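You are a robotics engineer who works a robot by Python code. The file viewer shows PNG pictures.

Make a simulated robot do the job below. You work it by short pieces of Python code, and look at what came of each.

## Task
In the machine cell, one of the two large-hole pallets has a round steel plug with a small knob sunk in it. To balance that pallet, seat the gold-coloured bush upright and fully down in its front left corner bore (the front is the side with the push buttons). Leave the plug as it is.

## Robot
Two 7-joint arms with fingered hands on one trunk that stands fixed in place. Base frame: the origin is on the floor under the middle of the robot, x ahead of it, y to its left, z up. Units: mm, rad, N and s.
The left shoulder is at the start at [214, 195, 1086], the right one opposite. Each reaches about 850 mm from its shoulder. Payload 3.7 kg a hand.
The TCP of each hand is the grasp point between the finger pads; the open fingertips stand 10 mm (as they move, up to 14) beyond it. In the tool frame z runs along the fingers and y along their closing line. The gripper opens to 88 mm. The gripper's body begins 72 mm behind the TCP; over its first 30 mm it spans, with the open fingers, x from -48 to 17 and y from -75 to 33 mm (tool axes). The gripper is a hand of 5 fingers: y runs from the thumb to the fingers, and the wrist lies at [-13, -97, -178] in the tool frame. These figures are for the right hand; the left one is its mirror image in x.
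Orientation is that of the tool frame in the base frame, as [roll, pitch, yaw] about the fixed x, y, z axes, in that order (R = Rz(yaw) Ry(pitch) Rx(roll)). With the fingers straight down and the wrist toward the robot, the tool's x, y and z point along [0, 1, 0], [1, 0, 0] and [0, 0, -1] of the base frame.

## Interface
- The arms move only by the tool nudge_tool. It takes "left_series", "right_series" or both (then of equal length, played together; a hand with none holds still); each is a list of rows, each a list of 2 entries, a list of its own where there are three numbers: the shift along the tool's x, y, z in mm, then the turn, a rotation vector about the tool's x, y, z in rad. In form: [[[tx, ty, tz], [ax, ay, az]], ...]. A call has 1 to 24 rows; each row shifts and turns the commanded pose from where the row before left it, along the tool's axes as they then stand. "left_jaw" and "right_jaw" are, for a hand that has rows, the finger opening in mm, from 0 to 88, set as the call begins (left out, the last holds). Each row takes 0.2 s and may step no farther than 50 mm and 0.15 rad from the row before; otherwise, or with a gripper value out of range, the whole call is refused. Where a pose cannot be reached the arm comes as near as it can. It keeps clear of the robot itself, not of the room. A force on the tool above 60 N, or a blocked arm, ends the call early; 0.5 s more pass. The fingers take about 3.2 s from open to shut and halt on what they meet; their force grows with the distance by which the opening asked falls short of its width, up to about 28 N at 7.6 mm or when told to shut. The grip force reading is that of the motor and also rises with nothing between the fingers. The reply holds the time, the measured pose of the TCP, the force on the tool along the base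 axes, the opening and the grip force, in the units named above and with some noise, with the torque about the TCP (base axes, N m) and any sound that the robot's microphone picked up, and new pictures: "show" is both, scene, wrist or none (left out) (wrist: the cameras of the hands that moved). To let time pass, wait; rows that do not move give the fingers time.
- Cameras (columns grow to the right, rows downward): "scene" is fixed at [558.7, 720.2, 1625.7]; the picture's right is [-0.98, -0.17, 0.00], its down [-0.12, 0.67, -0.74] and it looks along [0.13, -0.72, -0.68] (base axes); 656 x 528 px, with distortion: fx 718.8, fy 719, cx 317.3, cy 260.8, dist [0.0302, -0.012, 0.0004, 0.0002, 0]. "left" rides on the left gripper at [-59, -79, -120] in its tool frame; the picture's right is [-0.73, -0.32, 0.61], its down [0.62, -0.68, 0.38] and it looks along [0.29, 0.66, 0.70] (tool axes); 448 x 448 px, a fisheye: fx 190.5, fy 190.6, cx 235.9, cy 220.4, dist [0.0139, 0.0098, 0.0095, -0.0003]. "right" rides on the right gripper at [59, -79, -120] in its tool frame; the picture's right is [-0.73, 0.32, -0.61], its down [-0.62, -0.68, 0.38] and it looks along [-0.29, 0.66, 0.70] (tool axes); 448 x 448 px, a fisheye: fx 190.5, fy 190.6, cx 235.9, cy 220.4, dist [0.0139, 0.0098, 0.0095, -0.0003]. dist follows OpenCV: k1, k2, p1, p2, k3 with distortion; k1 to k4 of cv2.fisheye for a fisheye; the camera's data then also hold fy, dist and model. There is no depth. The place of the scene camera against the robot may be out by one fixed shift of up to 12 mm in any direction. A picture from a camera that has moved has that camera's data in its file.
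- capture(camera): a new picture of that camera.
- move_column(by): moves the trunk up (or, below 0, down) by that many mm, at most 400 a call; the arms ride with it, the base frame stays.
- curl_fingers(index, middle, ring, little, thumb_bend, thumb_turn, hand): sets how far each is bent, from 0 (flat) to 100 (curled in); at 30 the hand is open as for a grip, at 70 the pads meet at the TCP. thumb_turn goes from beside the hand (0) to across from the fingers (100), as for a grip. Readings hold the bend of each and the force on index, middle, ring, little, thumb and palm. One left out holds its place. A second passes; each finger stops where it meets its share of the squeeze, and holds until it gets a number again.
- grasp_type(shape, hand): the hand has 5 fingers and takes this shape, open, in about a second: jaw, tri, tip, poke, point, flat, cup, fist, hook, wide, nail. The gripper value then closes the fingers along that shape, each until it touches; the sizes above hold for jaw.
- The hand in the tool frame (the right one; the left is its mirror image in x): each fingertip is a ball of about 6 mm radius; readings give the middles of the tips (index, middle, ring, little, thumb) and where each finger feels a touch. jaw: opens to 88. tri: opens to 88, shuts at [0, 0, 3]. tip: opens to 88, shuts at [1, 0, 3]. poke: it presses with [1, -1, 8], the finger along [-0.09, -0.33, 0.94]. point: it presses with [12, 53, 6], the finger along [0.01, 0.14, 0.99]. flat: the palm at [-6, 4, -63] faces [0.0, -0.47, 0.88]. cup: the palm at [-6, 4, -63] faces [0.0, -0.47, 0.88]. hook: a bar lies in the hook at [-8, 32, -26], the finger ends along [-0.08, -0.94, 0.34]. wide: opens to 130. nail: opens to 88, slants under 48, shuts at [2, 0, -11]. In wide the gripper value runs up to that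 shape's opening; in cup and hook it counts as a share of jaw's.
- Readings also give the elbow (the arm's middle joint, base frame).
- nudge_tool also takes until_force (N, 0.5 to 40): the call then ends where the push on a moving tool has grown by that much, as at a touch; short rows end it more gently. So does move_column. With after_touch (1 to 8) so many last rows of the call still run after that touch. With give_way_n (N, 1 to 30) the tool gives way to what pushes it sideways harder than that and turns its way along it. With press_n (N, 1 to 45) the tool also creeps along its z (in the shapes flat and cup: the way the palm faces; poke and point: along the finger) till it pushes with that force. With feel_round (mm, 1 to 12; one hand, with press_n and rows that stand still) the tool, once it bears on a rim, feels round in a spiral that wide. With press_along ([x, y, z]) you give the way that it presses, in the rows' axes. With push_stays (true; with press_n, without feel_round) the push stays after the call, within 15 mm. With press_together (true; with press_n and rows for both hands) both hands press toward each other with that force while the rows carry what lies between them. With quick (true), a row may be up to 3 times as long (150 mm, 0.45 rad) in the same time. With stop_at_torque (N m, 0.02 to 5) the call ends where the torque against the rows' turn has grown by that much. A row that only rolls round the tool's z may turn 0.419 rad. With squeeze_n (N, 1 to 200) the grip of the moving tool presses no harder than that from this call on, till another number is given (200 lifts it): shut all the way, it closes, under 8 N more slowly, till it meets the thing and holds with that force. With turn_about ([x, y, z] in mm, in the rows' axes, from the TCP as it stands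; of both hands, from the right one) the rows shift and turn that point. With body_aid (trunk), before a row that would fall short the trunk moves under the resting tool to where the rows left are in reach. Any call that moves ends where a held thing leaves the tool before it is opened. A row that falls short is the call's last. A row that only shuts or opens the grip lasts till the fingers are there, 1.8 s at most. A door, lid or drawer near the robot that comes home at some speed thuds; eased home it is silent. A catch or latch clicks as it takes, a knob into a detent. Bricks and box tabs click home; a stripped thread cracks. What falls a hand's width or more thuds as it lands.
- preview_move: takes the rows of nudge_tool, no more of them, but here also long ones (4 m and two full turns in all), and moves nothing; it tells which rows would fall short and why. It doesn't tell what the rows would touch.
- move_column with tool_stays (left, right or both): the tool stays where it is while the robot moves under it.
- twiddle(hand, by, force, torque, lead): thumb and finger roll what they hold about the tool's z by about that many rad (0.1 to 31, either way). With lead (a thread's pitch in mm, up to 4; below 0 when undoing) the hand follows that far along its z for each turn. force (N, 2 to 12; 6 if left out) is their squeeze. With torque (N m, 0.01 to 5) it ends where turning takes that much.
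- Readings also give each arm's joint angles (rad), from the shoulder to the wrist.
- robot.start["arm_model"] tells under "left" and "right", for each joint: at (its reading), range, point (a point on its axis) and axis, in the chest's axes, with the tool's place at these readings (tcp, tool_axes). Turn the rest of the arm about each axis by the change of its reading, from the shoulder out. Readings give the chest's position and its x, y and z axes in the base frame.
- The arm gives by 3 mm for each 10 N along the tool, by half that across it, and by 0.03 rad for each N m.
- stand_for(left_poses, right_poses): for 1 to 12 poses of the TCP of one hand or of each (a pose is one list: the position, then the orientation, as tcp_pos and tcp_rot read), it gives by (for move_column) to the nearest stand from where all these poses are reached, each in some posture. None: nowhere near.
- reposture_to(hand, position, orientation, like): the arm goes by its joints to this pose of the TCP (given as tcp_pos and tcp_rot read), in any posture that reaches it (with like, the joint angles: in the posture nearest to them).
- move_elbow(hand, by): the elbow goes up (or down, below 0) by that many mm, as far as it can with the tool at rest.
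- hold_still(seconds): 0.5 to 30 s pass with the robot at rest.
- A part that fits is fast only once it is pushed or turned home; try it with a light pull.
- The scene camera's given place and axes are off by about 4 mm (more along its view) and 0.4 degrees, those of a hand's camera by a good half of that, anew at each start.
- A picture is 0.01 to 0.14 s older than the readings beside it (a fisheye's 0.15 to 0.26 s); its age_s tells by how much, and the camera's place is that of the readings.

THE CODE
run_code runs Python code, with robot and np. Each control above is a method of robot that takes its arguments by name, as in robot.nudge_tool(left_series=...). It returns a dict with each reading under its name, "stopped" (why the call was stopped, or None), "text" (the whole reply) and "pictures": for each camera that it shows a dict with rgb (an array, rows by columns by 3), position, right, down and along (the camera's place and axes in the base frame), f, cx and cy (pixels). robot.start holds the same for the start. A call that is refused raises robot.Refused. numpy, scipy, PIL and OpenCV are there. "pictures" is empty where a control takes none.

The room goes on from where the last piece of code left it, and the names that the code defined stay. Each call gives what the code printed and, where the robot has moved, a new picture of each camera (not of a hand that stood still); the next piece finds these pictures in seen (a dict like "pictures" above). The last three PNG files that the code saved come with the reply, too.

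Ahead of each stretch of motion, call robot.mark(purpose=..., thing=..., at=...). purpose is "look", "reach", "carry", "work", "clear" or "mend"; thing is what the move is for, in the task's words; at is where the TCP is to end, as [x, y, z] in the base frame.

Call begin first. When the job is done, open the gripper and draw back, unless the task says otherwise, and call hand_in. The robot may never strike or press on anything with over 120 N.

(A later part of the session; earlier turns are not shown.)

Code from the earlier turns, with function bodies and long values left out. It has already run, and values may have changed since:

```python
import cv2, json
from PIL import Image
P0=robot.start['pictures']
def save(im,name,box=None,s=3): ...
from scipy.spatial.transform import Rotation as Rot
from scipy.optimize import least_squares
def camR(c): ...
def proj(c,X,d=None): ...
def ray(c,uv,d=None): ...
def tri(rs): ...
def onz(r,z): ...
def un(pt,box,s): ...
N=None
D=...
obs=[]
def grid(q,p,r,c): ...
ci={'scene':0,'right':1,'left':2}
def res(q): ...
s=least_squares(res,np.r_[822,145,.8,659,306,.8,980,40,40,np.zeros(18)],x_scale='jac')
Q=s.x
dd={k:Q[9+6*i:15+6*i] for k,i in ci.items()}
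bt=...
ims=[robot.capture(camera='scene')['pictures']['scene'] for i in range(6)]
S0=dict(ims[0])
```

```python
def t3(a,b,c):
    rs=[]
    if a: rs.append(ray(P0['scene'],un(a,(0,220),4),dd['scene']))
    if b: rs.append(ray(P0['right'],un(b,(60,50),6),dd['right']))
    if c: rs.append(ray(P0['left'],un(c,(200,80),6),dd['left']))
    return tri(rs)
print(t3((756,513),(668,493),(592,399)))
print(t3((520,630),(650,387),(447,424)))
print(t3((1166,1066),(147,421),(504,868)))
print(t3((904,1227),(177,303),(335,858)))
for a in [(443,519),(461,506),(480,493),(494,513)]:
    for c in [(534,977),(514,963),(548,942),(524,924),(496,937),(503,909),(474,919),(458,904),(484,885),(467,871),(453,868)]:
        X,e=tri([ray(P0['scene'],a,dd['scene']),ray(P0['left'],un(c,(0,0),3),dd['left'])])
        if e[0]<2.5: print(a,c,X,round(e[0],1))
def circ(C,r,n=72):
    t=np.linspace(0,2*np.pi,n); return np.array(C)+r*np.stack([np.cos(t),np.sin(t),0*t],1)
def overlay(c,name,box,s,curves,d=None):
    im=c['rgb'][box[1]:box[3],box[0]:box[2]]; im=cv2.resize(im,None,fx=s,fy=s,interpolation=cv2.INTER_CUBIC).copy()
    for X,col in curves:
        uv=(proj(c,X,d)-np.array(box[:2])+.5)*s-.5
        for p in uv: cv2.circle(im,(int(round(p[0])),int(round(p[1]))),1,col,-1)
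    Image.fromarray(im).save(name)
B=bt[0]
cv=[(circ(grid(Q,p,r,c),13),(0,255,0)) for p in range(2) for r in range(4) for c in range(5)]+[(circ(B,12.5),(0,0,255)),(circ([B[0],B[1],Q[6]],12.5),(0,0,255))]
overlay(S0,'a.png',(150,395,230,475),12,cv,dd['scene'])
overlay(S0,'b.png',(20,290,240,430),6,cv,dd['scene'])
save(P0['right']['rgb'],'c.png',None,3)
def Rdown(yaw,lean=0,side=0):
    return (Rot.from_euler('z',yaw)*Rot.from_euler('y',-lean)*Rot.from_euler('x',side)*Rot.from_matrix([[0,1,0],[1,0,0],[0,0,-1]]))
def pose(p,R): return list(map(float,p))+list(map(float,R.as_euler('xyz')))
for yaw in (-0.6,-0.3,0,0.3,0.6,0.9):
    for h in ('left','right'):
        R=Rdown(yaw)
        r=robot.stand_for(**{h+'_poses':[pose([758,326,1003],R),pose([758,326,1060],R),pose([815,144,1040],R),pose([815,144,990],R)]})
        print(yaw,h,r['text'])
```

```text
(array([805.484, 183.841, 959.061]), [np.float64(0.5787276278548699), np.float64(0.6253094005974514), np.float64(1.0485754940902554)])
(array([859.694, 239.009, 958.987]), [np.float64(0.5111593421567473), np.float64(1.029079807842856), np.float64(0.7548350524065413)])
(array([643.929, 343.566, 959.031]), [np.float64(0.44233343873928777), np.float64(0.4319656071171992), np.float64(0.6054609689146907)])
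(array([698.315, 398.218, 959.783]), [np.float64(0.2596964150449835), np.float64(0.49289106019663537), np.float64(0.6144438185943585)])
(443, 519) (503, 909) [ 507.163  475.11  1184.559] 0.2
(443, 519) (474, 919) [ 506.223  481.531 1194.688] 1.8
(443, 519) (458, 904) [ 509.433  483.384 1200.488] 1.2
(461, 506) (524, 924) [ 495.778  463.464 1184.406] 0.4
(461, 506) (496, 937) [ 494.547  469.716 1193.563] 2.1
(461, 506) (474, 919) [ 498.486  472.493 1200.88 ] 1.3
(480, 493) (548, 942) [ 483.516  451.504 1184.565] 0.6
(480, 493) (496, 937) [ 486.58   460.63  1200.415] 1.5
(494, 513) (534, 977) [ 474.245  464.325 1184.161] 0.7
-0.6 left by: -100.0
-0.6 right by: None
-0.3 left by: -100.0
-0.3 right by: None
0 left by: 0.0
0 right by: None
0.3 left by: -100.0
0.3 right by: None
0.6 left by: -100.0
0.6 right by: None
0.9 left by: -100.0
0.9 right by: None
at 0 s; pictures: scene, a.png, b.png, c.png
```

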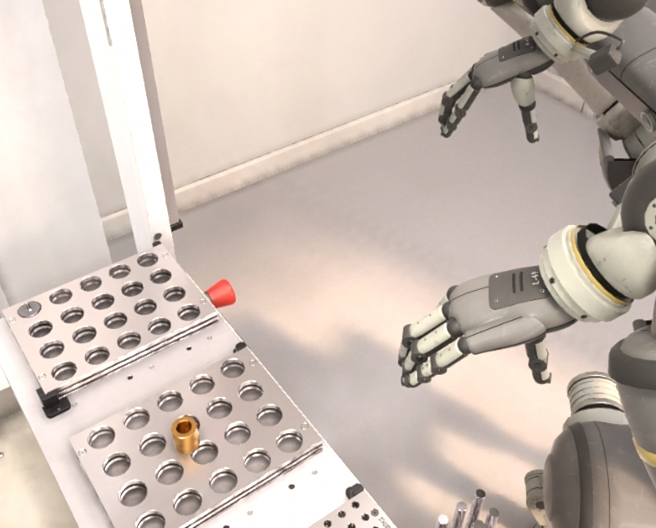

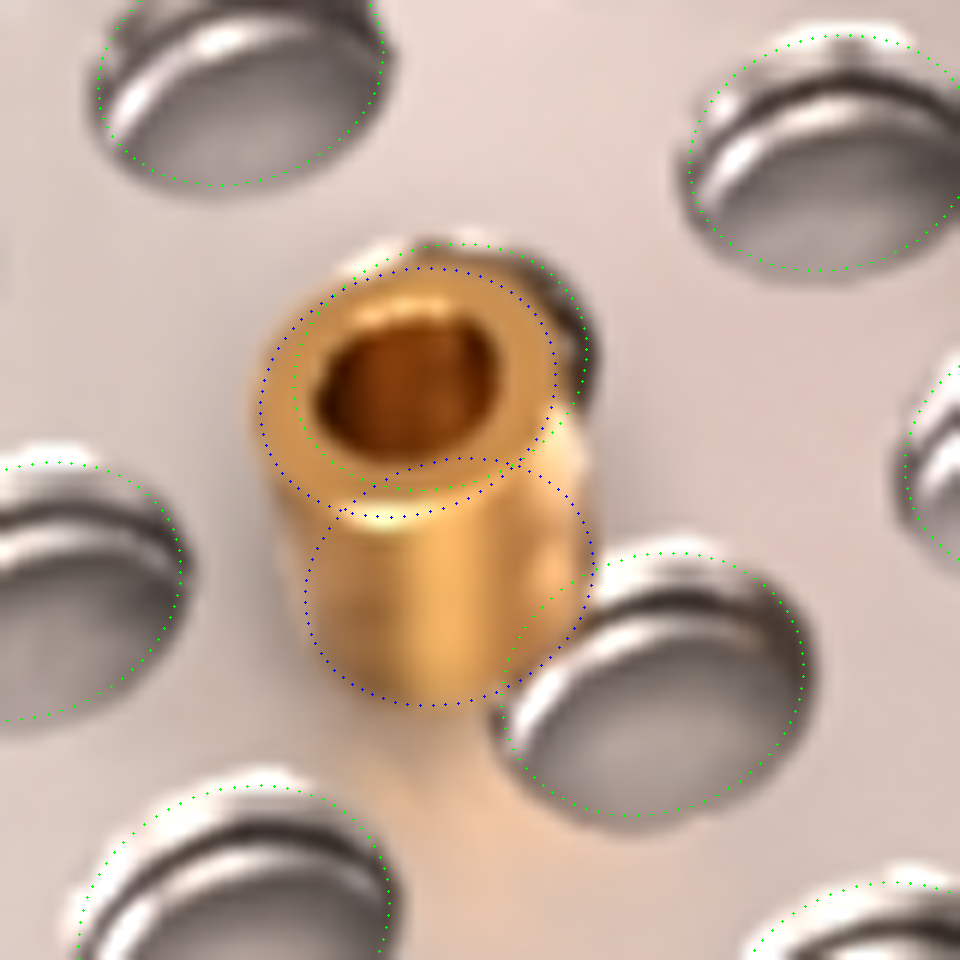

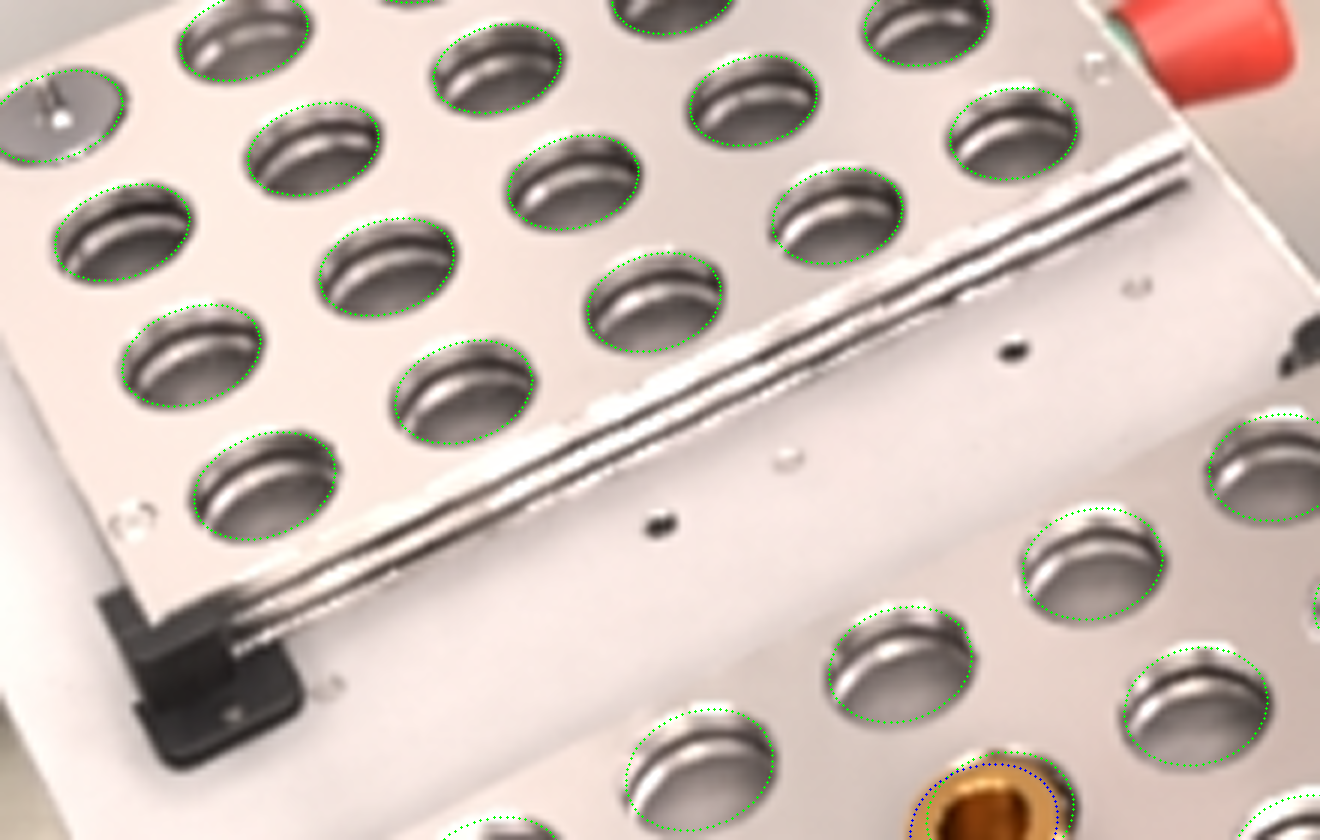

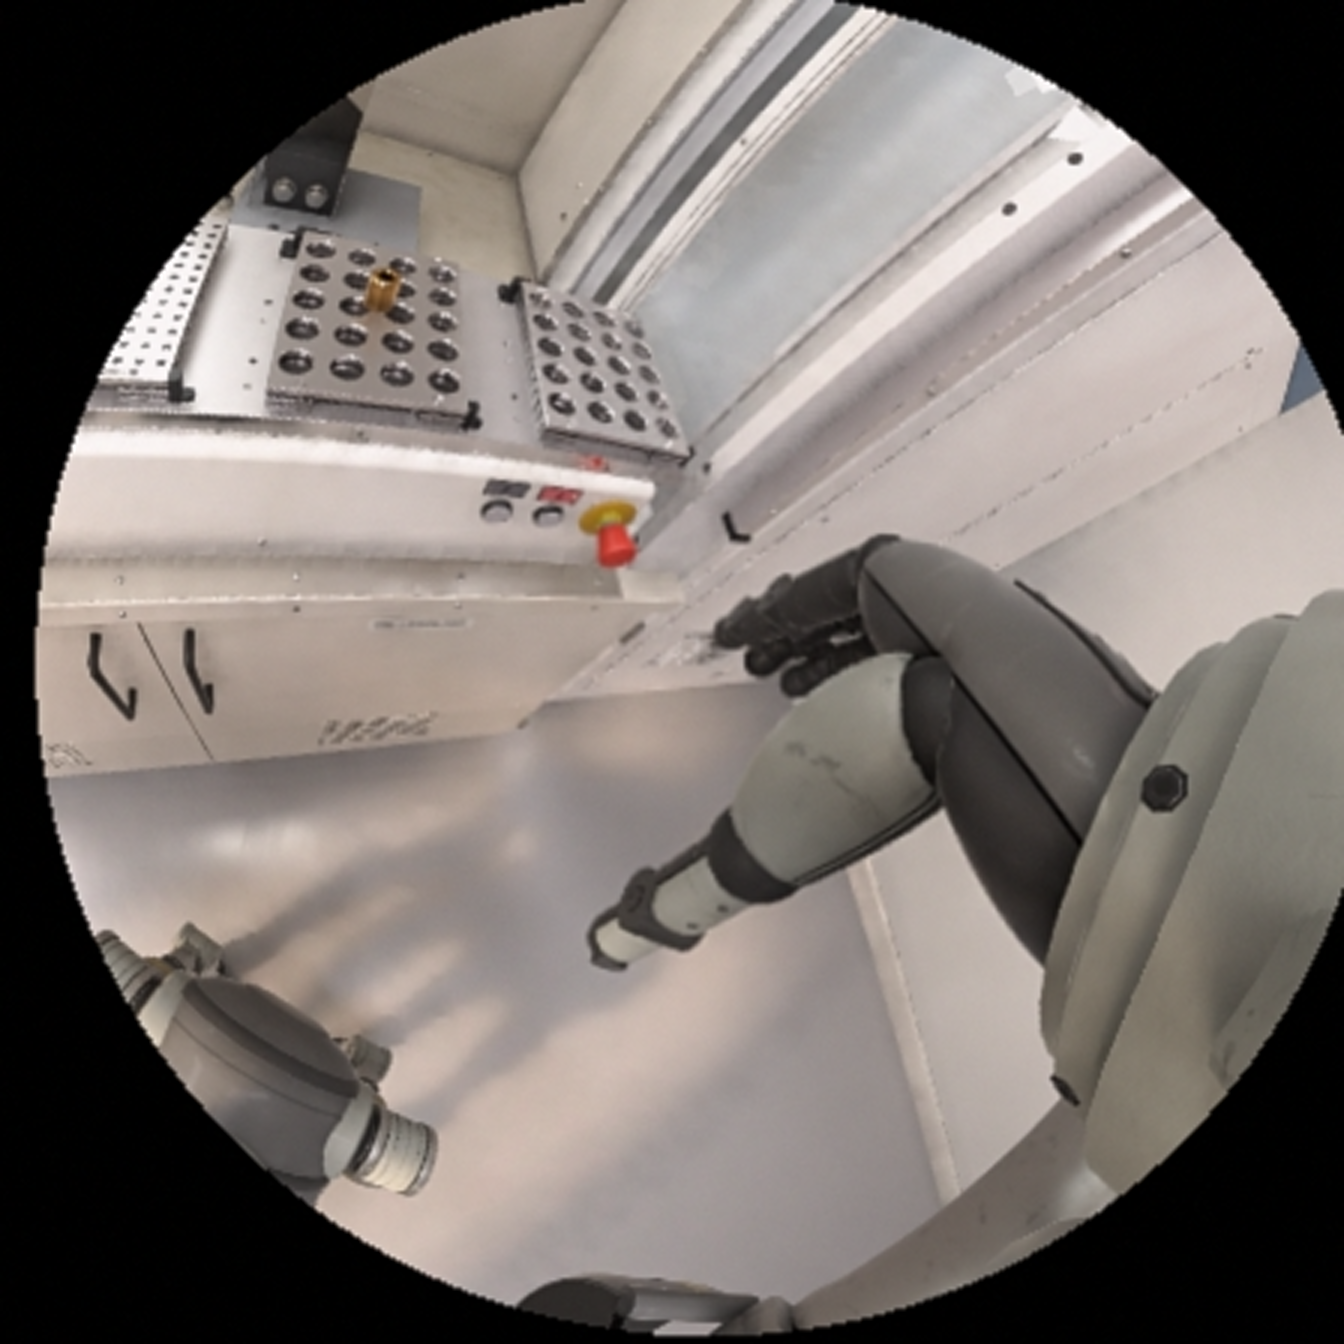

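```python
AM=robot.start['arm_model']
def fk(h,q,st):
    m=AM[h]; R=np.eye(3); t=np.zeros(3); pts=[]
    for i in range(7):
        p=np.array(m['point'][i]); a=np.array(m['axis'][i]); a=a/np.linalg.norm(a)
        pts.append(R@p+t)
        Ri=Rot.from_rotvec(a*(q[i]-m['at'][i])).as_matrix()
        t=R@(p-Ri@p)+t; R=R@Ri
    pts.append(R@np.array(m['tcp'])+t)
    C=np.array(st['chest axes']).T; c=np.array(st['chest position'])
    return np.array(pts)@C.T+c, C@R@np.array(m['tool_axes']).T
st=robot.start
print(fk('left',st['left_joint angles'],st))
rods=[onz(ray(P0['left'],un(c,(0,0),3),dd['left']),1184.5) for c in [(534,977),(514,963),(548,942),(524,924),(496,937),(503,909),(474,919),(458,904),(484,885),(467,871),(453,868),(404,1037),(424,1072),(455,1112),(472,1131),(496,1157)]]
print(np.array(rods))
def rodclear(pts):
    best=1e9
    for a,b in [(1,3),(3,4),(4,5),(5,6),(6,7)]:
        S=pts[a]+np.linspace(0,1,30)[:,None]*(pts[b]-pts[a])
        for r in rods[:11]:
            d=S-r; d[:,2]=np.maximum(d[:,2],0); best=min(best,np.linalg.norm(d,axis=1).min())
    return best
def ik(h,p,R,st,q0,ez=None,w=0.01):
    rg=np.array(AM[h]['range'])
    def f(q):
        pts,Rq=fk(h,q,st)
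        o=np.r_[pts[7]-p,200*Rot.from_matrix(Rq@R.as_matrix().T).as_rotvec(),w*(q-q0)]
        if ez is not None: o=np.r_[o,0.02*(pts[3][2]-ez)]
        return o
    s=least_squares(f,np.clip(q0,rg[:,0]+1e-4,rg[:,1]-1e-4),bounds=(rg[:,0],rg[:,1]))
    return s.x,np.linalg.norm(s.fun[:6])
q0=np.array(st['left_joint angles'])
for p in ([492,356,1195],[758,326,1060],[758,326,1005],[815,144,990]):
  for yaw in (0,):
    for ez in (1100,1150,1200,1250,1300,1350):
        q,e=ik('left',np.array(p),Rdown(yaw),st,q0,ez); pts,_=fk('left',q,st)
        print(p,yaw,ez,q,round(e,2),pts[3],round(rodclear(pts)))
def cur(st,h='left'): return np.array(st[h+'_tcp_pos'],float),Rot.from_euler('xyz',st[h+'_tcp_rot'])
def rows_through(p,R,wps):
    rows=[]
    for p2,R2 in wps:
        rows.append([list(map(float,R.inv().apply(np.array(p2)-p))),list(map(float,(R.inv()*R2).as_rotvec()))]); p=np.array(p2,float); R=R2
    return rows
p,R=cur(st)
r=robot.preview_move(left_series=rows_through(p,R,[([758,326,1060],Rdown(0)),([758,326,1005],Rdown(0)),([758,326,1040],Rdown(0)),([815,144,1040],Rdown(0)),([815,144,990],Rdown(0))]))
print(r)
```

```text
(array([[ 213.234,  125.806, 1086.122],
       [ 213.206,  195.806, 1086.122],
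       [ 231.913,  293.812, 1090.135],
       [ 289.147,  518.728, 1126.159],
       [ 330.623,  487.17 , 1214.712],
       [ 394.766,  368.54 , 1374.257],
       [ 427.796,  368.573, 1330.248],
       [ 491.552,  356.149, 1196.256]]), array([[-0.001,  1.   , -0.001],
       [ 1.   ,  0.001,  0.   ],
       [ 0.   , -0.001, -1.   ]]))
[[ 474.769  463.688 1184.5  ]
 [ 483.983  474.244 1184.5  ]
 [ 484.111  451.435 1184.5  ]
 [ 496.074  463.259 1184.5  ]
 [ 498.297  483.241 1184.5  ]
 [ 507.44   475.144 1184.5  ]
 [ 512.068  497.68  1184.5  ]
 [ 524.138  509.462 1184.5  ]
 [ 523.337  486.216 1184.5  ]
 [ 535.883  498.413 1184.5  ]
 [ 543.134  510.462 1184.5  ]
 [ 478.813  581.191 1184.5  ]
 [ 457.949  563.878 1184.5  ]
 [ 435.905  540.253 1184.5  ]
 [ 426.297  528.906 1184.5  ]
 [ 414.094  514.706 1184.5  ]]
[492, 356, 1195] 0 1100 [ 2.362  1.379 -0.678  2.062  1.718 -2.007  0.678] 0.02 [ 288.765  518.936 1125.196] 96
[492, 356, 1195] 0 1150 [ 2.967  1.441 -1.352  2.062  1.773 -1.889  0.656] 0.0 [ 258.519  522.014 1142.547] 96
[492, 356, 1195] 0 1200 [ 2.967  1.441 -1.352  2.062  1.773 -1.889  0.656] 0.02 [ 258.54   522.008 1142.568] 96
[492, 356, 1195] 0 1250 [ 2.967  1.441 -1.352  2.062  1.773 -1.889  0.656] 0.04 [ 258.56   522.002 1142.589] 96
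[492, 356, 1195] 0 1300 [ 2.967  1.441 -1.352  2.062  1.773 -1.889  0.656] 0.06 [ 258.58   521.995 1142.61 ] 96
[492, 356, 1195] 0 1350 [ 2.967  1.44  -1.352  2.062  1.773 -1.889  0.656] 0.09 [ 258.601  521.989 1142.631] 96
[758, 326, 1060] 0 1100 [ 2.166  1.005 -1.108  1.577  1.241 -1.477  0.509] 0.0 [ 414.242  462.332 1099.999] 6
[758, 326, 1060] 0 1150 [ 2.504  1.045 -1.59   1.577  1.411 -1.29   0.556] 0.0 [ 395.307  468.576 1149.997] 5
[758, 326, 1060] 0 1200 [ 2.831  1.    -2.057  1.577  1.58  -1.102  0.571] 0.0 [ 380.575  461.636 1199.995] 37
[758, 326, 1060] 0 1250 [ 2.967  0.949 -2.269  1.577  1.675 -1.003  0.565] 0.01 [ 374.667  452.918 1225.653] 58
[758, 326, 1060] 0 1300 [ 2.967  0.948 -2.269  1.577  1.676 -1.003  0.565] 0.03 [ 374.685  452.898 1225.67 ] 58
[758, 326, 1060] 0 1350 [ 2.967  0.948 -2.269  1.577  1.676 -1.003  0.565] 0.05 [ 374.703  452.877 1225.687] 58
[758, 326, 1005] 0 1100 [ 2.201  1.075 -1.332  1.644  1.261 -1.293  0.578] 0.0 [ 396.753  474.665 1099.999] 2
[758, 326, 1005] 0 1150 [ 2.558  1.074 -1.817  1.644  1.402 -1.117  0.624] 0.0 [ 385.976  474.581 1149.996] 3
[758, 326, 1005] 0 1200 [ 2.86   0.997 -2.25   1.644  1.55  -0.933  0.644] 0.0 [ 378.98   462.634 1199.995] 21
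[758, 326, 1005] 0 1250 [ 2.967  0.938 -2.424  1.644  1.63  -0.842  0.642] 0.01 [ 377.139  452.55  1223.433] 40
[758, 326, 1005] 0 1300 [ 2.967  0.938 -2.424  1.644  1.63  -0.842  0.642] 0.03 [ 377.161  452.525 1223.453] 40
[758, 326, 1005] 0 1350 [ 2.967  0.938 -2.424  1.644  1.63  -0.842  0.642] 0.05 [ 377.182  452.501 1223.473] 40
[815, 144, 990] 0 1100 [ 2.191  0.619 -1.365  1.482  1.086 -1.365  0.861] 0.0 [ 500.925  365.119 1099.999] 88
[815, 144, 990] 0 1150 [ 2.401  0.627 -1.688  1.482  1.253 -1.196  0.935] 0.0 [ 492.969  366.962 1149.998] 85
[815, 144, 990] 0 1200 [ 2.606  0.578 -2.01   1.482  1.425 -1.012  0.984] 0.0 [ 483.948  355.097 1199.997] 98
[815, 144, 990] 0 1250 [ 2.793  0.466 -2.337  1.482  1.637 -0.799  0.995] 0.0 [ 473.598  326.132 1249.995] 142
[815, 144, 990] 0 1300 [ 2.903  0.344 -2.566  1.482  1.845 -0.632  0.951] 0.0 [ 465.785  292.759 1282.205] 187
[815, 144, 990] 0 1350 [ 2.903  0.344 -2.566  1.482  1.845 -0.632  0.951] 0.02 [ 465.777  292.759 1282.214] 187
{'stopped': None, 'text': 'every row is in reach\nleft fingertips at the last pose, as now bent (base frame): [[864.0, 138.0, 989.0], [865.0, 152.0, 988.0], [865.0, 166.0, 991.0], [863.0, 179.0, 1007.0], [765.0, 143.0, 990.0]]', 'every row is in reach': '', 'left fingertips at the last pose, as now bent (base frame)': [[864.0, 138.0, 989.0], [865.0, 152.0, 988.0], [865.0, 166.0, 991.0], [863.0, 179.0, 1007.0], [765.0, 143.0, 990.0]], 'pictures': {}}
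at 0 s; pictures: scene
```

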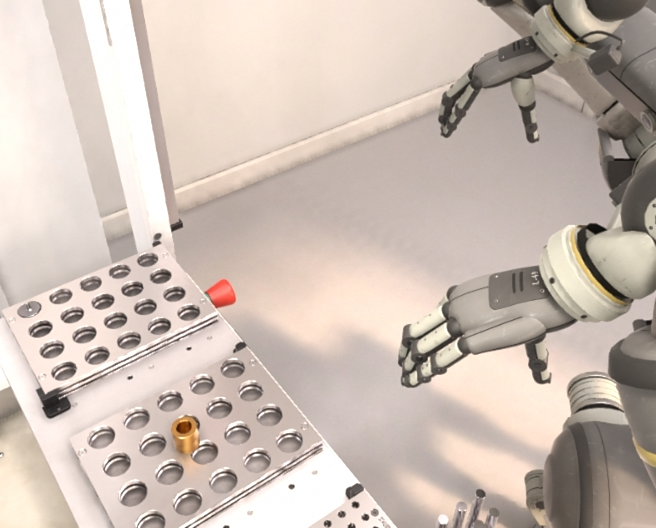

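```python
def fake(up,k=1.0):
    b=0.593*(1-k*up/303)
    return {'chest position':[352*np.sin(b),0.8,1097.3+up],'chest axes':[[np.cos(b),0,-np.sin(b)],[0,1,0],[np.sin(b),0,np.cos(b)]]}
for up,k in ((100,1),(150,1),(150,.6)):
  s_=fake(up,k); print('up',up,k,s_['chest position'])
  for p,yaw in (([492,356,1195],0),([758,326,1005],0.3),([758,326,1005],0.7),([815,144,990],0),([815,144,990],0.3)):
    for ez in (1100,1175,1250,1325):
        q,e=ik('left',np.array(p),Rdown(yaw),s_,q0,ez); pts,_=fk('left',q,s_)
        print(p,yaw,ez,q.round(2),round(e,1),pts[3].round(),round(rodclear(pts)))
```

```text
up 100 1 [np.float64(136.19627497814494), 0.8, 1197.3]
[492, 356, 1195] 0 1100 [ 1.23  1.16  0.07  2.19  1.37 -2.01  0.6 ] 0.0 [ 271.  502. 1124.] 96
[492, 356, 1195] 0 1175 [ 1.24  1.41 -0.1   2.19  1.5  -1.74  0.63] 0.0 [ 216.  524. 1175.] 96
[492, 356, 1195] 0 1250 [ 2.97  1.55 -1.92  2.19  1.58 -1.57  0.64] 0.0 [ 183.  528. 1215.] 96
[492, 356, 1195] 0 1325 [ 2.97  1.55 -1.92  2.19  1.58 -1.57  0.64] 0.1 [ 183.  528. 1215.] 96
[758, 326, 1005] 0.3 1100 [ 1.52  0.81 -0.87  1.45  0.76 -1.4   0.74] 0.0 [ 386.  420. 1100.] 50
[758, 326, 1005] 0.3 1175 [ 1.89  0.91 -1.47  1.45  1.02 -1.18  0.93] 0.0 [ 382.  440. 1175.] 35
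[758, 326, 1005] 0.3 1250 [ 2.29  0.85 -2.09  1.45  1.25 -0.93  1.06] 0.0 [ 386.  430. 1250.] 65
[758, 326, 1005] 0.3 1325 [ 2.53  0.68 -2.57  1.45  1.47 -0.67  1.14] 0.0 [ 394.  394. 1312.] 119
[758, 326, 1005] 0.7 1100 [ 1.56  0.72 -0.91  1.41  0.59 -1.62  1.11] 0.0 [ 406.  397. 1100.] 72
[758, 326, 1005] 0.7 1175 [ 1.9   0.82 -1.48  1.41  0.89 -1.43  1.32] 0.0 [ 404.  418. 1175.] 55
[758, 326, 1005] 0.7 1250 [ 2.26  0.77 -2.07  1.41  1.17 -1.19  1.47] 0.0 [ 406.  407. 1250.] 83
[758, 326, 1005] 0.7 1325 [ 2.51  0.58 -2.57  1.41  1.45 -0.91  1.56] 0.0 [ 413.  365. 1316.] 145
[815, 144, 990] 0 1100 [ 1.63  0.41 -0.98  1.18  0.73 -1.3   0.61] 0.0 [ 457.  306. 1100.] 148
[815, 144, 990] 0 1175 [ 1.92  0.5  -1.55  1.18  1.08 -1.07  0.81] 0.0 [ 461.  328. 1175.] 126
[815, 144, 990] 0 1250 [ 2.21  0.42 -2.11  1.18  1.43 -0.79  0.92] 0.0 [ 463.  310. 1250.] 158
[815, 144, 990] 0 1325 [ 2.4   0.25 -2.57  1.18  1.83 -0.53  0.89] 0.0 [ 462.  264. 1302.] 222
[815, 144, 990] 0.3 1100 [ 1.63  0.35 -0.99  1.16  0.57 -1.44  0.91] 0.0 [ 463.  287. 1100.] 166
[815, 144, 990] 0.3 1175 [ 1.92  0.43 -1.55  1.16  0.96 -1.24  1.13] 0.0 [ 469.  308. 1175.] 144
[815, 144, 990] 0.3 1250 [ 2.21  0.36 -2.11  1.16  1.33 -0.97  1.27] 0.0 [ 470.  290. 1250.] 175
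[815, 144, 990] 0.3 1325 [ 2.39  0.19 -2.57  1.16  1.7  -0.7   1.29] 0.0 [ 466.  243. 1302.] 240
up 150 1 [np.float64(103.83331528514293), 0.8, 1247.3]
[492, 356, 1195] 0 1100 [ 0.96  0.99  0.14  2.19  1.15 -2.01  0.49] 0.0 [ 256.  477. 1119.] 96
[492, 356, 1195] 0 1175 [ 0.92  1.26  0.02  2.19  1.3  -1.74  0.59] 0.0 [ 207.  512. 1175.] 96
[492, 356, 1195] 0 1250 [ 1.45  1.53 -0.69  2.19  1.44 -1.44  0.64] 0.0 [ 161.  528. 1250.] 96
[492, 356, 1195] 0 1325 [ 2.97  1.54 -2.23  2.19  1.46 -1.4   0.65] 0.0 [ 155.  528. 1263.] 96
[758, 326, 1005] 0.3 1100 [ 1.26  0.6  -0.6   1.25  0.53 -1.36  0.56] 0.0 [ 371.  370. 1100.] 88
[758, 326, 1005] 0.3 1175 [ 1.57  0.78 -1.23  1.25  0.88 -1.15  0.82] 0.0 [ 370.  411. 1175.] 57
[758, 326, 1005] 0.3 1250 [ 1.94  0.79 -1.88  1.25  1.16 -0.91  0.99] 0.0 [ 378.  411. 1250.] 72
[758, 326, 1005] 0.3 1325 [ 2.26  0.61 -2.53  1.25  1.51 -0.59  1.1 ] 0.0 [ 395.  371. 1325.] 134
[758, 326, 1005] 0.7 1100 [ 1.3   0.51 -0.61  1.21  0.3  -1.54  0.93] 0.0 [ 387.  344. 1100.] 116
[758, 326, 1005] 0.7 1175 [ 1.59  0.69 -1.25  1.21  0.72 -1.38  1.22] 0.0 [ 389.  387. 1175.] 81
[758, 326, 1005] 0.7 1250 [ 1.94  0.69 -1.88  1.21  1.06 -1.15  1.4 ] 0.0 [ 397.  387. 1250.] 95
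[758, 326, 1005] 0.7 1325 [ 2.24  0.51 -2.54  1.21  1.46 -0.84  1.52] 0.0 [ 411.  343. 1325.] 160
[815, 144, 990] 0 1100 [ 1.35  0.12 -0.42  0.91  0.28 -1.26  0.27] 0.0 [ 424.  223. 1100.] 234
[815, 144, 990] 0 1175 [ 1.64  0.36 -1.31  0.91  0.93 -1.03  0.63] 0.0 [ 438.  286. 1175.] 172
[815, 144, 990] 0 1250 [ 1.94  0.33 -2.03  0.91  1.45 -0.74  0.77] 0.0 [ 447.  278. 1250.] 189
[815, 144, 990] 0 1325 [ 2.11  0.18 -2.57  0.91  1.97 -0.5   0.72] 0.0 [ 450.  239. 1296.] 241
[815, 144, 990] 0.3 1100 [ 1.35  0.03 -0.36  0.88  0.01 -1.33  0.55] 0.0 [ 426.  197. 1100.] 261
[815, 144, 990] 0.3 1175 [ 1.64  0.3  -1.31  0.88  0.77 -1.17  0.96] 0.0 [ 443.  266. 1175.] 190
[815, 144, 990] 0.3 1250 [ 1.94  0.27 -2.05  0.88  1.31 -0.9   1.15] 0.0 [ 451.  258. 1250.] 207
[815, 144, 990] 0.3 1325 [ 2.1   0.12 -2.57  0.89  1.79 -0.67  1.15] 0.0 [ 452.  220. 1293.] 258
up 150 0.6 [np.float64(142.52220074700608), 0.8, 1247.3]
[492, 356, 1195] 0 1100 [ 2.97  1.65 -2.01  2.29  1.48 -1.51  0.65] 0.1 [ 172.  530. 1233.] 96
[492, 356, 1195] 0 1175 [ 2.97  1.65 -2.01  2.29  1.48 -1.51  0.65] 0.0 [ 172.  530. 1233.] 96
[492, 356, 1195] 0 1250 [ 2.13  1.65 -1.21  2.29  1.5  -1.44  0.65] 0.0 [ 162.  530. 1250.] 96
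[492, 356, 1195] 0 1325 [ 1.09  1.86 -0.32  2.29  1.61 -1.16  0.66] 0.0 [ 129.  517. 1325.] 96
[758, 326, 1005] 0.3 1100 [ 1.33  0.74 -0.67  1.46  0.62 -1.39  0.68] 0.0 [ 380.  406. 1100.] 62
[758, 326, 1005] 0.3 1175 [ 1.66  0.9  -1.24  1.46  0.87 -1.19  0.91] 0.0 [ 381.  438. 1175.] 37
[758, 326, 1005] 0.3 1250 [ 2.07  0.9  -1.87  1.46  1.07 -0.96  1.09] 0.0 [ 390.  439. 1250.] 59
[758, 326, 1005] 0.3 1325 [ 2.42  0.74 -2.46  1.46  1.28 -0.68  1.25] 0.0 [ 406.  407. 1325.] 119
[758, 326, 1005] 0.7 1100 [ 1.38  0.66 -0.72  1.42  0.42 -1.6   1.06] 0.0 [ 400.  383. 1100.] 84
[758, 326, 1005] 0.7 1175 [ 1.69  0.81 -1.28  1.42  0.74 -1.43  1.31] 0.0 [ 403.  417. 1175.] 56
[758, 326, 1005] 0.7 1250 [ 2.07  0.81 -1.87  1.43  1.   -1.22  1.49] 0.0 [ 411.  417. 1250.] 76
[758, 326, 1005] 0.7 1325 [ 2.39  0.65 -2.44  1.43  1.26 -0.95  1.64] 0.0 [ 424.  382. 1325.] 140
[815, 144, 990] 0 1100 [ 1.47  0.36 -0.8   1.19  0.56 -1.3   0.54] 0.0 [ 449.  292. 1100.] 164
[815, 144, 990] 0 1175 [ 1.76  0.49 -1.38  1.19  0.91 -1.08  0.79] 0.0 [ 461.  327. 1175.] 126
[815, 144, 990] 0 1250 [ 2.06  0.47 -1.94  1.19  1.22 -0.83  0.96] 0.0 [ 470.  321. 1250.] 146
[815, 144, 990] 0 1325 [ 2.33  0.26 -2.56  1.19  1.66 -0.48  1.04] 0.0 [ 476.  266. 1325.] 232
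[815, 144, 990] 0.3 1100 [ 1.48  0.3  -0.81  1.17  0.38 -1.43  0.84] 0.0 [ 455.  272. 1100.] 182
[815, 144, 990] 0.3 1175 [ 1.77  0.43 -1.39  1.17  0.78 -1.25  1.12] 0.0 [ 469.  308. 1175.] 144
[815, 144, 990] 0.3 1250 [ 2.06  0.41 -1.94  1.17  1.12 -1.01  1.3 ] 0.0 [ 478.  302. 1250.] 164
[815, 144, 990] 0.3 1325 [ 2.33  0.19 -2.56  1.17  1.57 -0.66  1.41] 0.0 [ 480.  244. 1325.] 250
at 0 s; pictures: none, as the robot has not moved
```

```python
def brief(r):
    global st
    st=r
    for k in ('stopped','t','left_tcp_pos','left_tcp_rot','left_ft_force','left_wrist_torque','left_gripper_width','left_grip_force','left_finger forces','left_fingertips','left_joint angles','left_elbow','chest position'):
        print(k,r.get(k))
    pts,_=fk('left',r['left_joint angles'],r); print('rod clearance',round(rodclear(pts)))
robot.mark(purpose='reach',thing='gold-coloured bush',at=[758,326,1007])
r=robot.move_column(by=130,tool_stays='left'); print(r['text']); brief(r)
```

```text
t: 2.7
left_tcp_pos: [493.5, 355.2, 1195.9]
left_tcp_rot: [-3.14, 0.0, 1.572]
left_ft_force: [0.8, -0.2, 0.0]
left_wrist_torque: [-0.01, 0.02, 0.0]
left_gripper_width: 87.4
left_grip_force: 0.1
left_shape: jaw
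left_bend: [30.0, 30.0, 30.0, 30.0, 30.0, 97.0]
left_finger forces: [0.1, 0.0, 0.0, 0.0, 0.1, 0.0]
left_fingertips: [[-5.3, 50.1, 1.4], [9.0, 50.3, 3.0], [23.7, 50.6, -0.3], [36.2, 47.6, -16.7], [0.4, -49.9, 0.7]]
left_joint angles: [1.822, 1.468, -1.133, 2.103, 1.449, -1.48, 0.63]
left_elbow: [165.9, 523.5, 1241.0]
right_tcp_pos: [479.3, -19.6, 1304.4]
right_tcp_rot: [-3.136, 0.002, 1.571]
right_ft_force: [0.0, -0.2, -0.8]
right_wrist_torque: [0.01, 0.01, 0.03]
right_gripper_width: 87.9
right_grip_force: 0.1
right_shape: jaw
right_bend: [30.0, 30.0, 30.0, 30.0, 30.0, 97.0]
right_finger forces: [0.0, 0.0, 0.0, 0.0, 0.0, 0.0]
right_fingertips: [[5.1, 49.5, 2.1], [-8.7, 49.7, 2.8], [-22.8, 49.7, 0.8], [-35.9, 48.6, -15.8], [0.0, -50.1, 1.4]]
right_joint angles: [2.171, 0.452, -1.176, 1.932, -1.667, 1.916, -1.723]
right_elbow: [385.4, -315.4, 1359.3]
trunk travel left (down, up): [-243.0, 173.0]
chest position: [85.1, -0.9, 1226.7]
chest axes: [[0.9826, 0.0, -0.1859], [0.0, 1.0, 0.0], [0.1859, 0.0, 0.9826]]
stopped None
t 2.7
left_tcp_pos [493.5, 355.2, 1195.9]
left_tcp_rot [-3.14, 0.0, 1.572]
left_ft_force [0.8, -0.2, 0.0]
left_wrist_torque [-0.01, 0.02, 0.0]
left_gripper_width 87.4
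left_grip_force 0.1
left_finger forces [0.1, 0.0, 0.0, 0.0, 0.1, 0.0]
left_fingertips [[-5.3, 50.1, 1.4], [9.0, 50.3, 3.0], [23.7, 50.6, -0.3], [36.2, 47.6, -16.7], [0.4, -49.9, 0.7]]
left_joint angles [1.822, 1.468, -1.133, 2.103, 1.449, -1.48, 0.63]
left_elbow [165.9, 523.5, 1241.0]
chest position [85.1, -0.9, 1226.7]
rod clearance 98
at 3 s; pictures: scene, right
```

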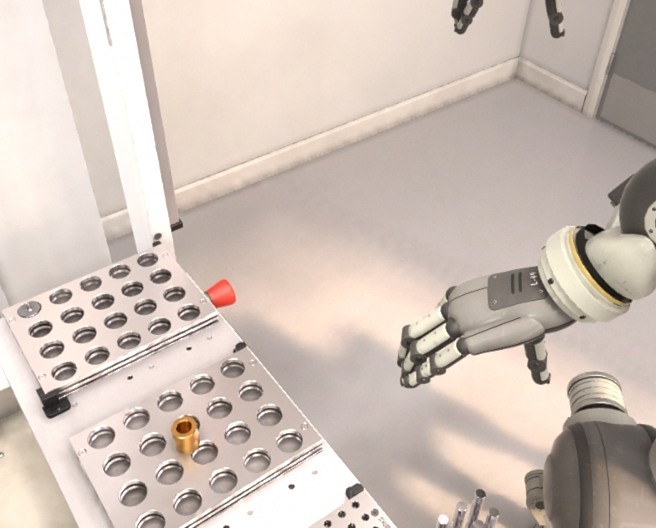

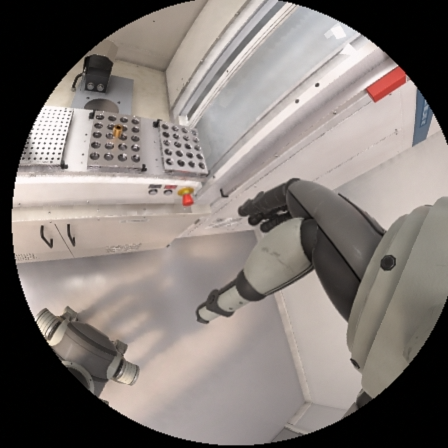

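```python
R1cam=seen['right']
save(R1cam['rgb'],'c.png',(20,20,240,220),5)
def interp(p,R,p2,R2,n,ease=True):
    out=[]; rv=(R.inv()*R2).as_rotvec()
    for i in range(1,n+1):
        s=i/n
        if ease: s=0.35*s+0.65*(3*s*s-2*s**3)
        out.append((np.array(p)+(np.array(p2)-p)*s,R*Rot.from_rotvec(rv*s)))
    return out
def sim(wps,st,every=2):
    q=np.array(st['left_joint angles'])
    for i,(p,R) in enumerate(wps):
        q,e=ik('left',p,R,st,q,None,1.0); pts,_=fk('left',q,st)
        if i%every==every-1: print(p.round(),q.round(2),round(e,1),pts[3].round(),round(rodclear(pts)))
p,R=cur(st)
W=interp(p,R,[745,315,1075],Rdown(.65),10)
W+=interp(*W[-1],[758,326,1007],Rdown(.65),2)
W+=interp(*W[-1],[758,326,1040],Rdown(.65),2)
W+=interp(*W[-1],[815,144,1030],Rdown(.3),6)
W+=interp(*W[-1],[815,144,985],Rdown(.3),2)
sim(W,st)
print(robot.preview_move(left_series=rows_through(p,R,W))['text'])
```

```text
[ 528.  350. 1179.] [ 1.79  1.37 -1.17  2.04  1.34 -1.48  0.73] 0.0 [ 196.  515. 1238.] 107
[ 586.  340. 1151.] [ 1.75  1.21 -1.24  1.9   1.17 -1.48  0.89] 0.0 [ 248.  496. 1232.] 137
[ 652.  330. 1120.] [ 1.72  1.02 -1.3   1.68  1.02 -1.48  1.03] 0.0 [ 305.  462. 1223.] 103
[ 710.  321. 1092.] [ 1.7   0.83 -1.34  1.41  0.92 -1.47  1.11] 0.0 [ 352.  419. 1216.] 84
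[ 745.  315. 1075.] [ 1.7   0.7  -1.36  1.21  0.88 -1.44  1.14] 0.0 [ 378.  386. 1212.] 93
[ 758.  326. 1007.] [ 1.6   0.67 -1.39  1.11  0.84 -1.3   1.15] 0.0 [ 381.  378. 1184.] 87
[ 758.  326. 1040.] [ 1.65  0.67 -1.37  1.12  0.86 -1.35  1.12] 0.0 [ 382.  379. 1198.] 88
[ 774.  274. 1037.] [ 1.65  0.57 -1.38  1.07  0.86 -1.32  1.08] 0.0 [ 399.  350. 1197.] 117
[ 799.  196. 1033.] [ 1.66  0.39 -1.38  0.92  0.88 -1.25  0.98] 0.0 [ 422.  294. 1197.] 167
[ 815.  144. 1030.] [ 1.67  0.24 -1.38  0.75  0.9  -1.18  0.88] 0.0 [ 434.  246. 1198.] 212
[815. 144. 985.] [ 1.6   0.23 -1.4   0.72  0.88 -1.1   0.9 ] 0.0 [ 432.  242. 1177.] 216
every row is in reach
left fingertips at the last pose, as now bent (base frame): [[863.0, 153.0, 983.0], [860.0, 167.0, 982.0], [856.0, 180.0, 985.0], [850.0, 192.0, 1001.0], [767.0, 129.0, 984.0]]
at 3 s; pictures: scene, c.png
```

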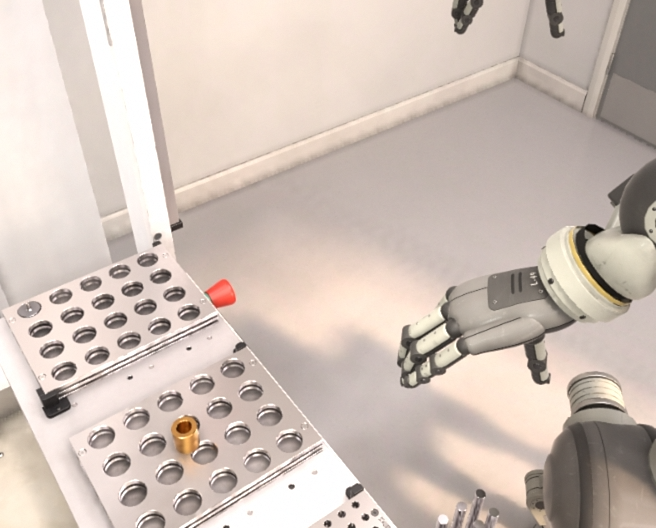

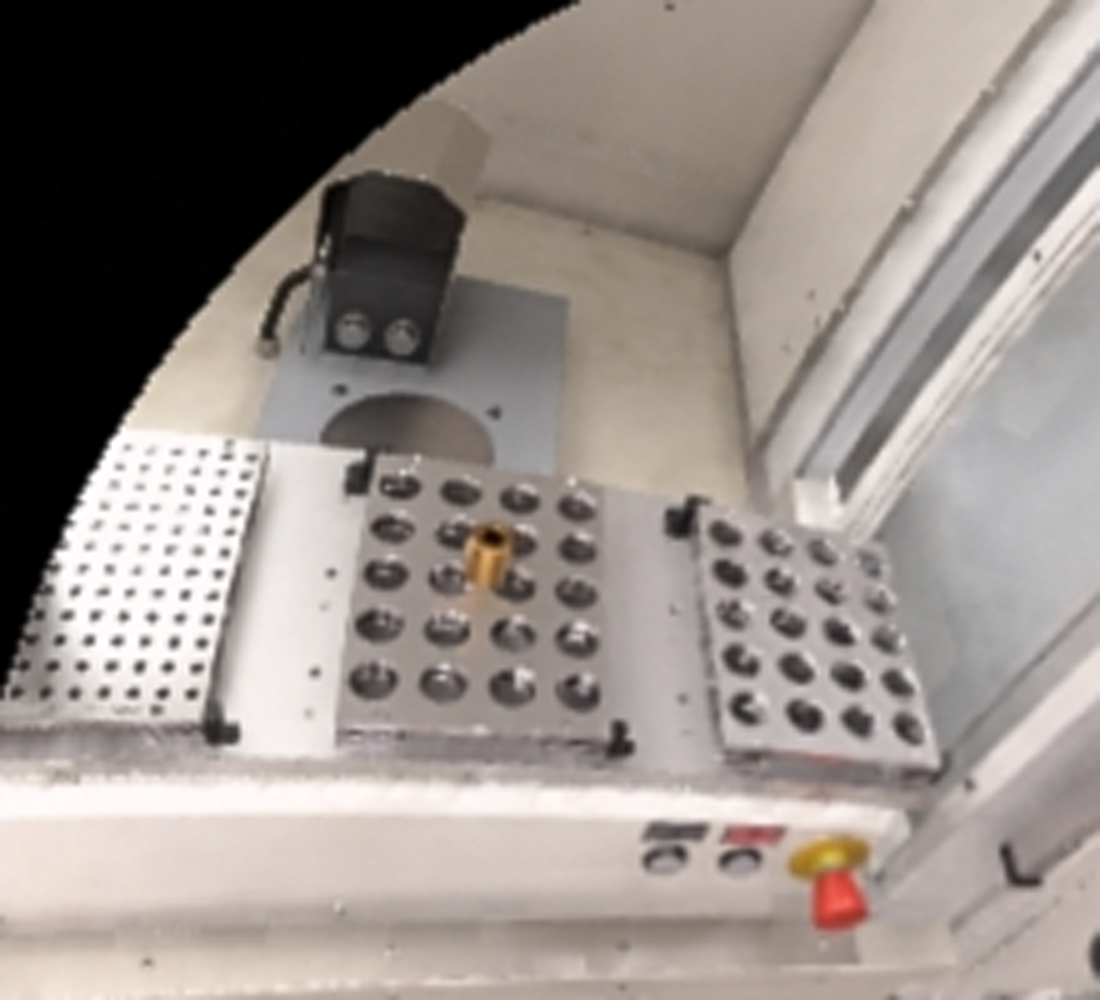

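```python
robot.mark(purpose='reach',thing='gold-coloured bush',at=[758,326,1007])
r=robot.grasp_type(shape='tri',hand='left'); st=r
print(r['left_fingertips'],r['left_bend'])
CP,CR=cur(st)
def go(wps,**kw):
    global CP,CR
    r=robot.nudge_tool(left_series=rows_through(CP,CR,wps),**kw)
    CP,CR=np.array(wps[-1][0],float),wps[-1][1]
    brief(r); return r
r=go(interp(CP,CR,[690,290,1105],Rdown(.6),8),left_jaw=50)
```

```text
[[-7.0, 48.5, 2.4], [6.8, 50.5, 3.4], [21.1, -5.4, -42.3], [29.9, -6.5, -48.1], [0.4, -49.9, 0.7]] [31.0, 30.0, 92.0, 93.0, 30.0, 97.0]
stopped None
t 5.7
left_tcp_pos [692.5, 290.0, 1103.8]
left_tcp_rot [-3.141, -0.001, 2.171]
left_ft_force [0.1, -0.5, 0.7]
left_wrist_torque [-0.03, 0.0, -0.03]
left_gripper_width 49.9
left_grip_force 0.0
left_finger forces [0.0, 0.0, 0.1, 0.1, 0.0, 0.0]
left_fingertips [[-7.5, 30.5, 4.1], [7.6, 30.8, 3.2], [21.3, -6.1, -46.7], [30.6, -6.9, -51.8], [0.5, -32.7, 3.3]]
left_joint angles [1.71, 0.813, -1.318, 1.525, 0.909, -1.585, 1.229]
left_elbow [355.9, 416.2, 1217.7]
chest position [85.1, -0.8, 1226.5]
rod clearance 99
at 6 s; pictures: scene, left
```

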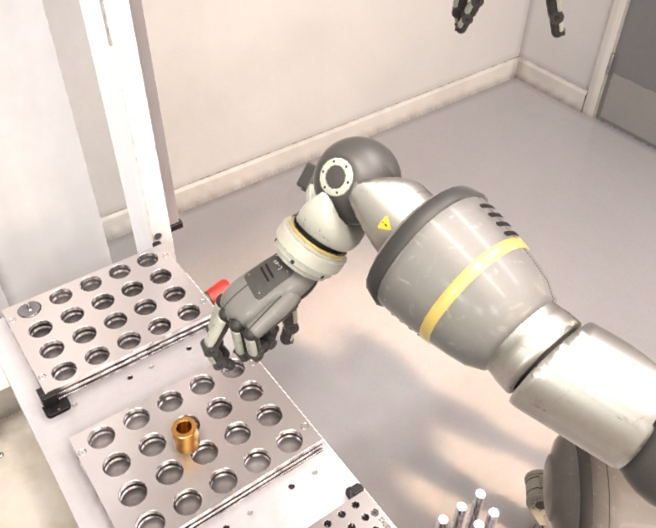

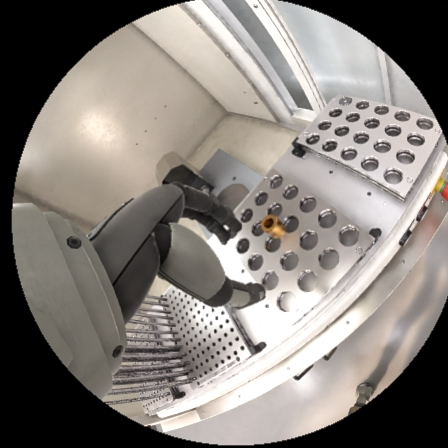

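```python
def snap(cam,n=5):
    rs=[robot.capture(camera=cam) for i in range(n)]
    ims=[r['pictures'][cam] for r in rs]
    c=dict(ims[-1]); c['rgb']=np.mean([i['rgb'] for i in ims],0).round().astype(np.uint8)
    for k in ('position','right','down','along'): c[k]=np.mean([i[k] for i in ims],0)
    if 'left_tcp_pos' in rs[0]:
        c['tcp']=np.mean([r['left_tcp_pos'] for r in rs],0); c['R']=Rot.from_euler('xyz',[r['left_tcp_rot'] for r in rs]).mean()
        print('tcp',c['tcp'],np.std([r['left_tcp_pos'] for r in rs],0))
    print(c['position'],np.std([i['position'] for i in ims],0))
    return c
L1=snap('left')
cv=[(circ(grid(Q,p,r,c),13.7),(0,255,0)) for p in range(2) for r in range(4) for c in range(5)]+[(circ(B,12.8),(0,0,255)),(circ([B[0],B[1],Q[6]],12.8),(0,0,255))]
overlay(L1,'a.png',(225,165,385,325),8,cv,dd['left'])
overlay(L1,'b.png',(290,85,448,205),8,cv,dd['left'])
```

```text
[ 657.8  196.9 1225.3] [0. 0. 0.]
at 6 s; pictures: a.png, b.png
```

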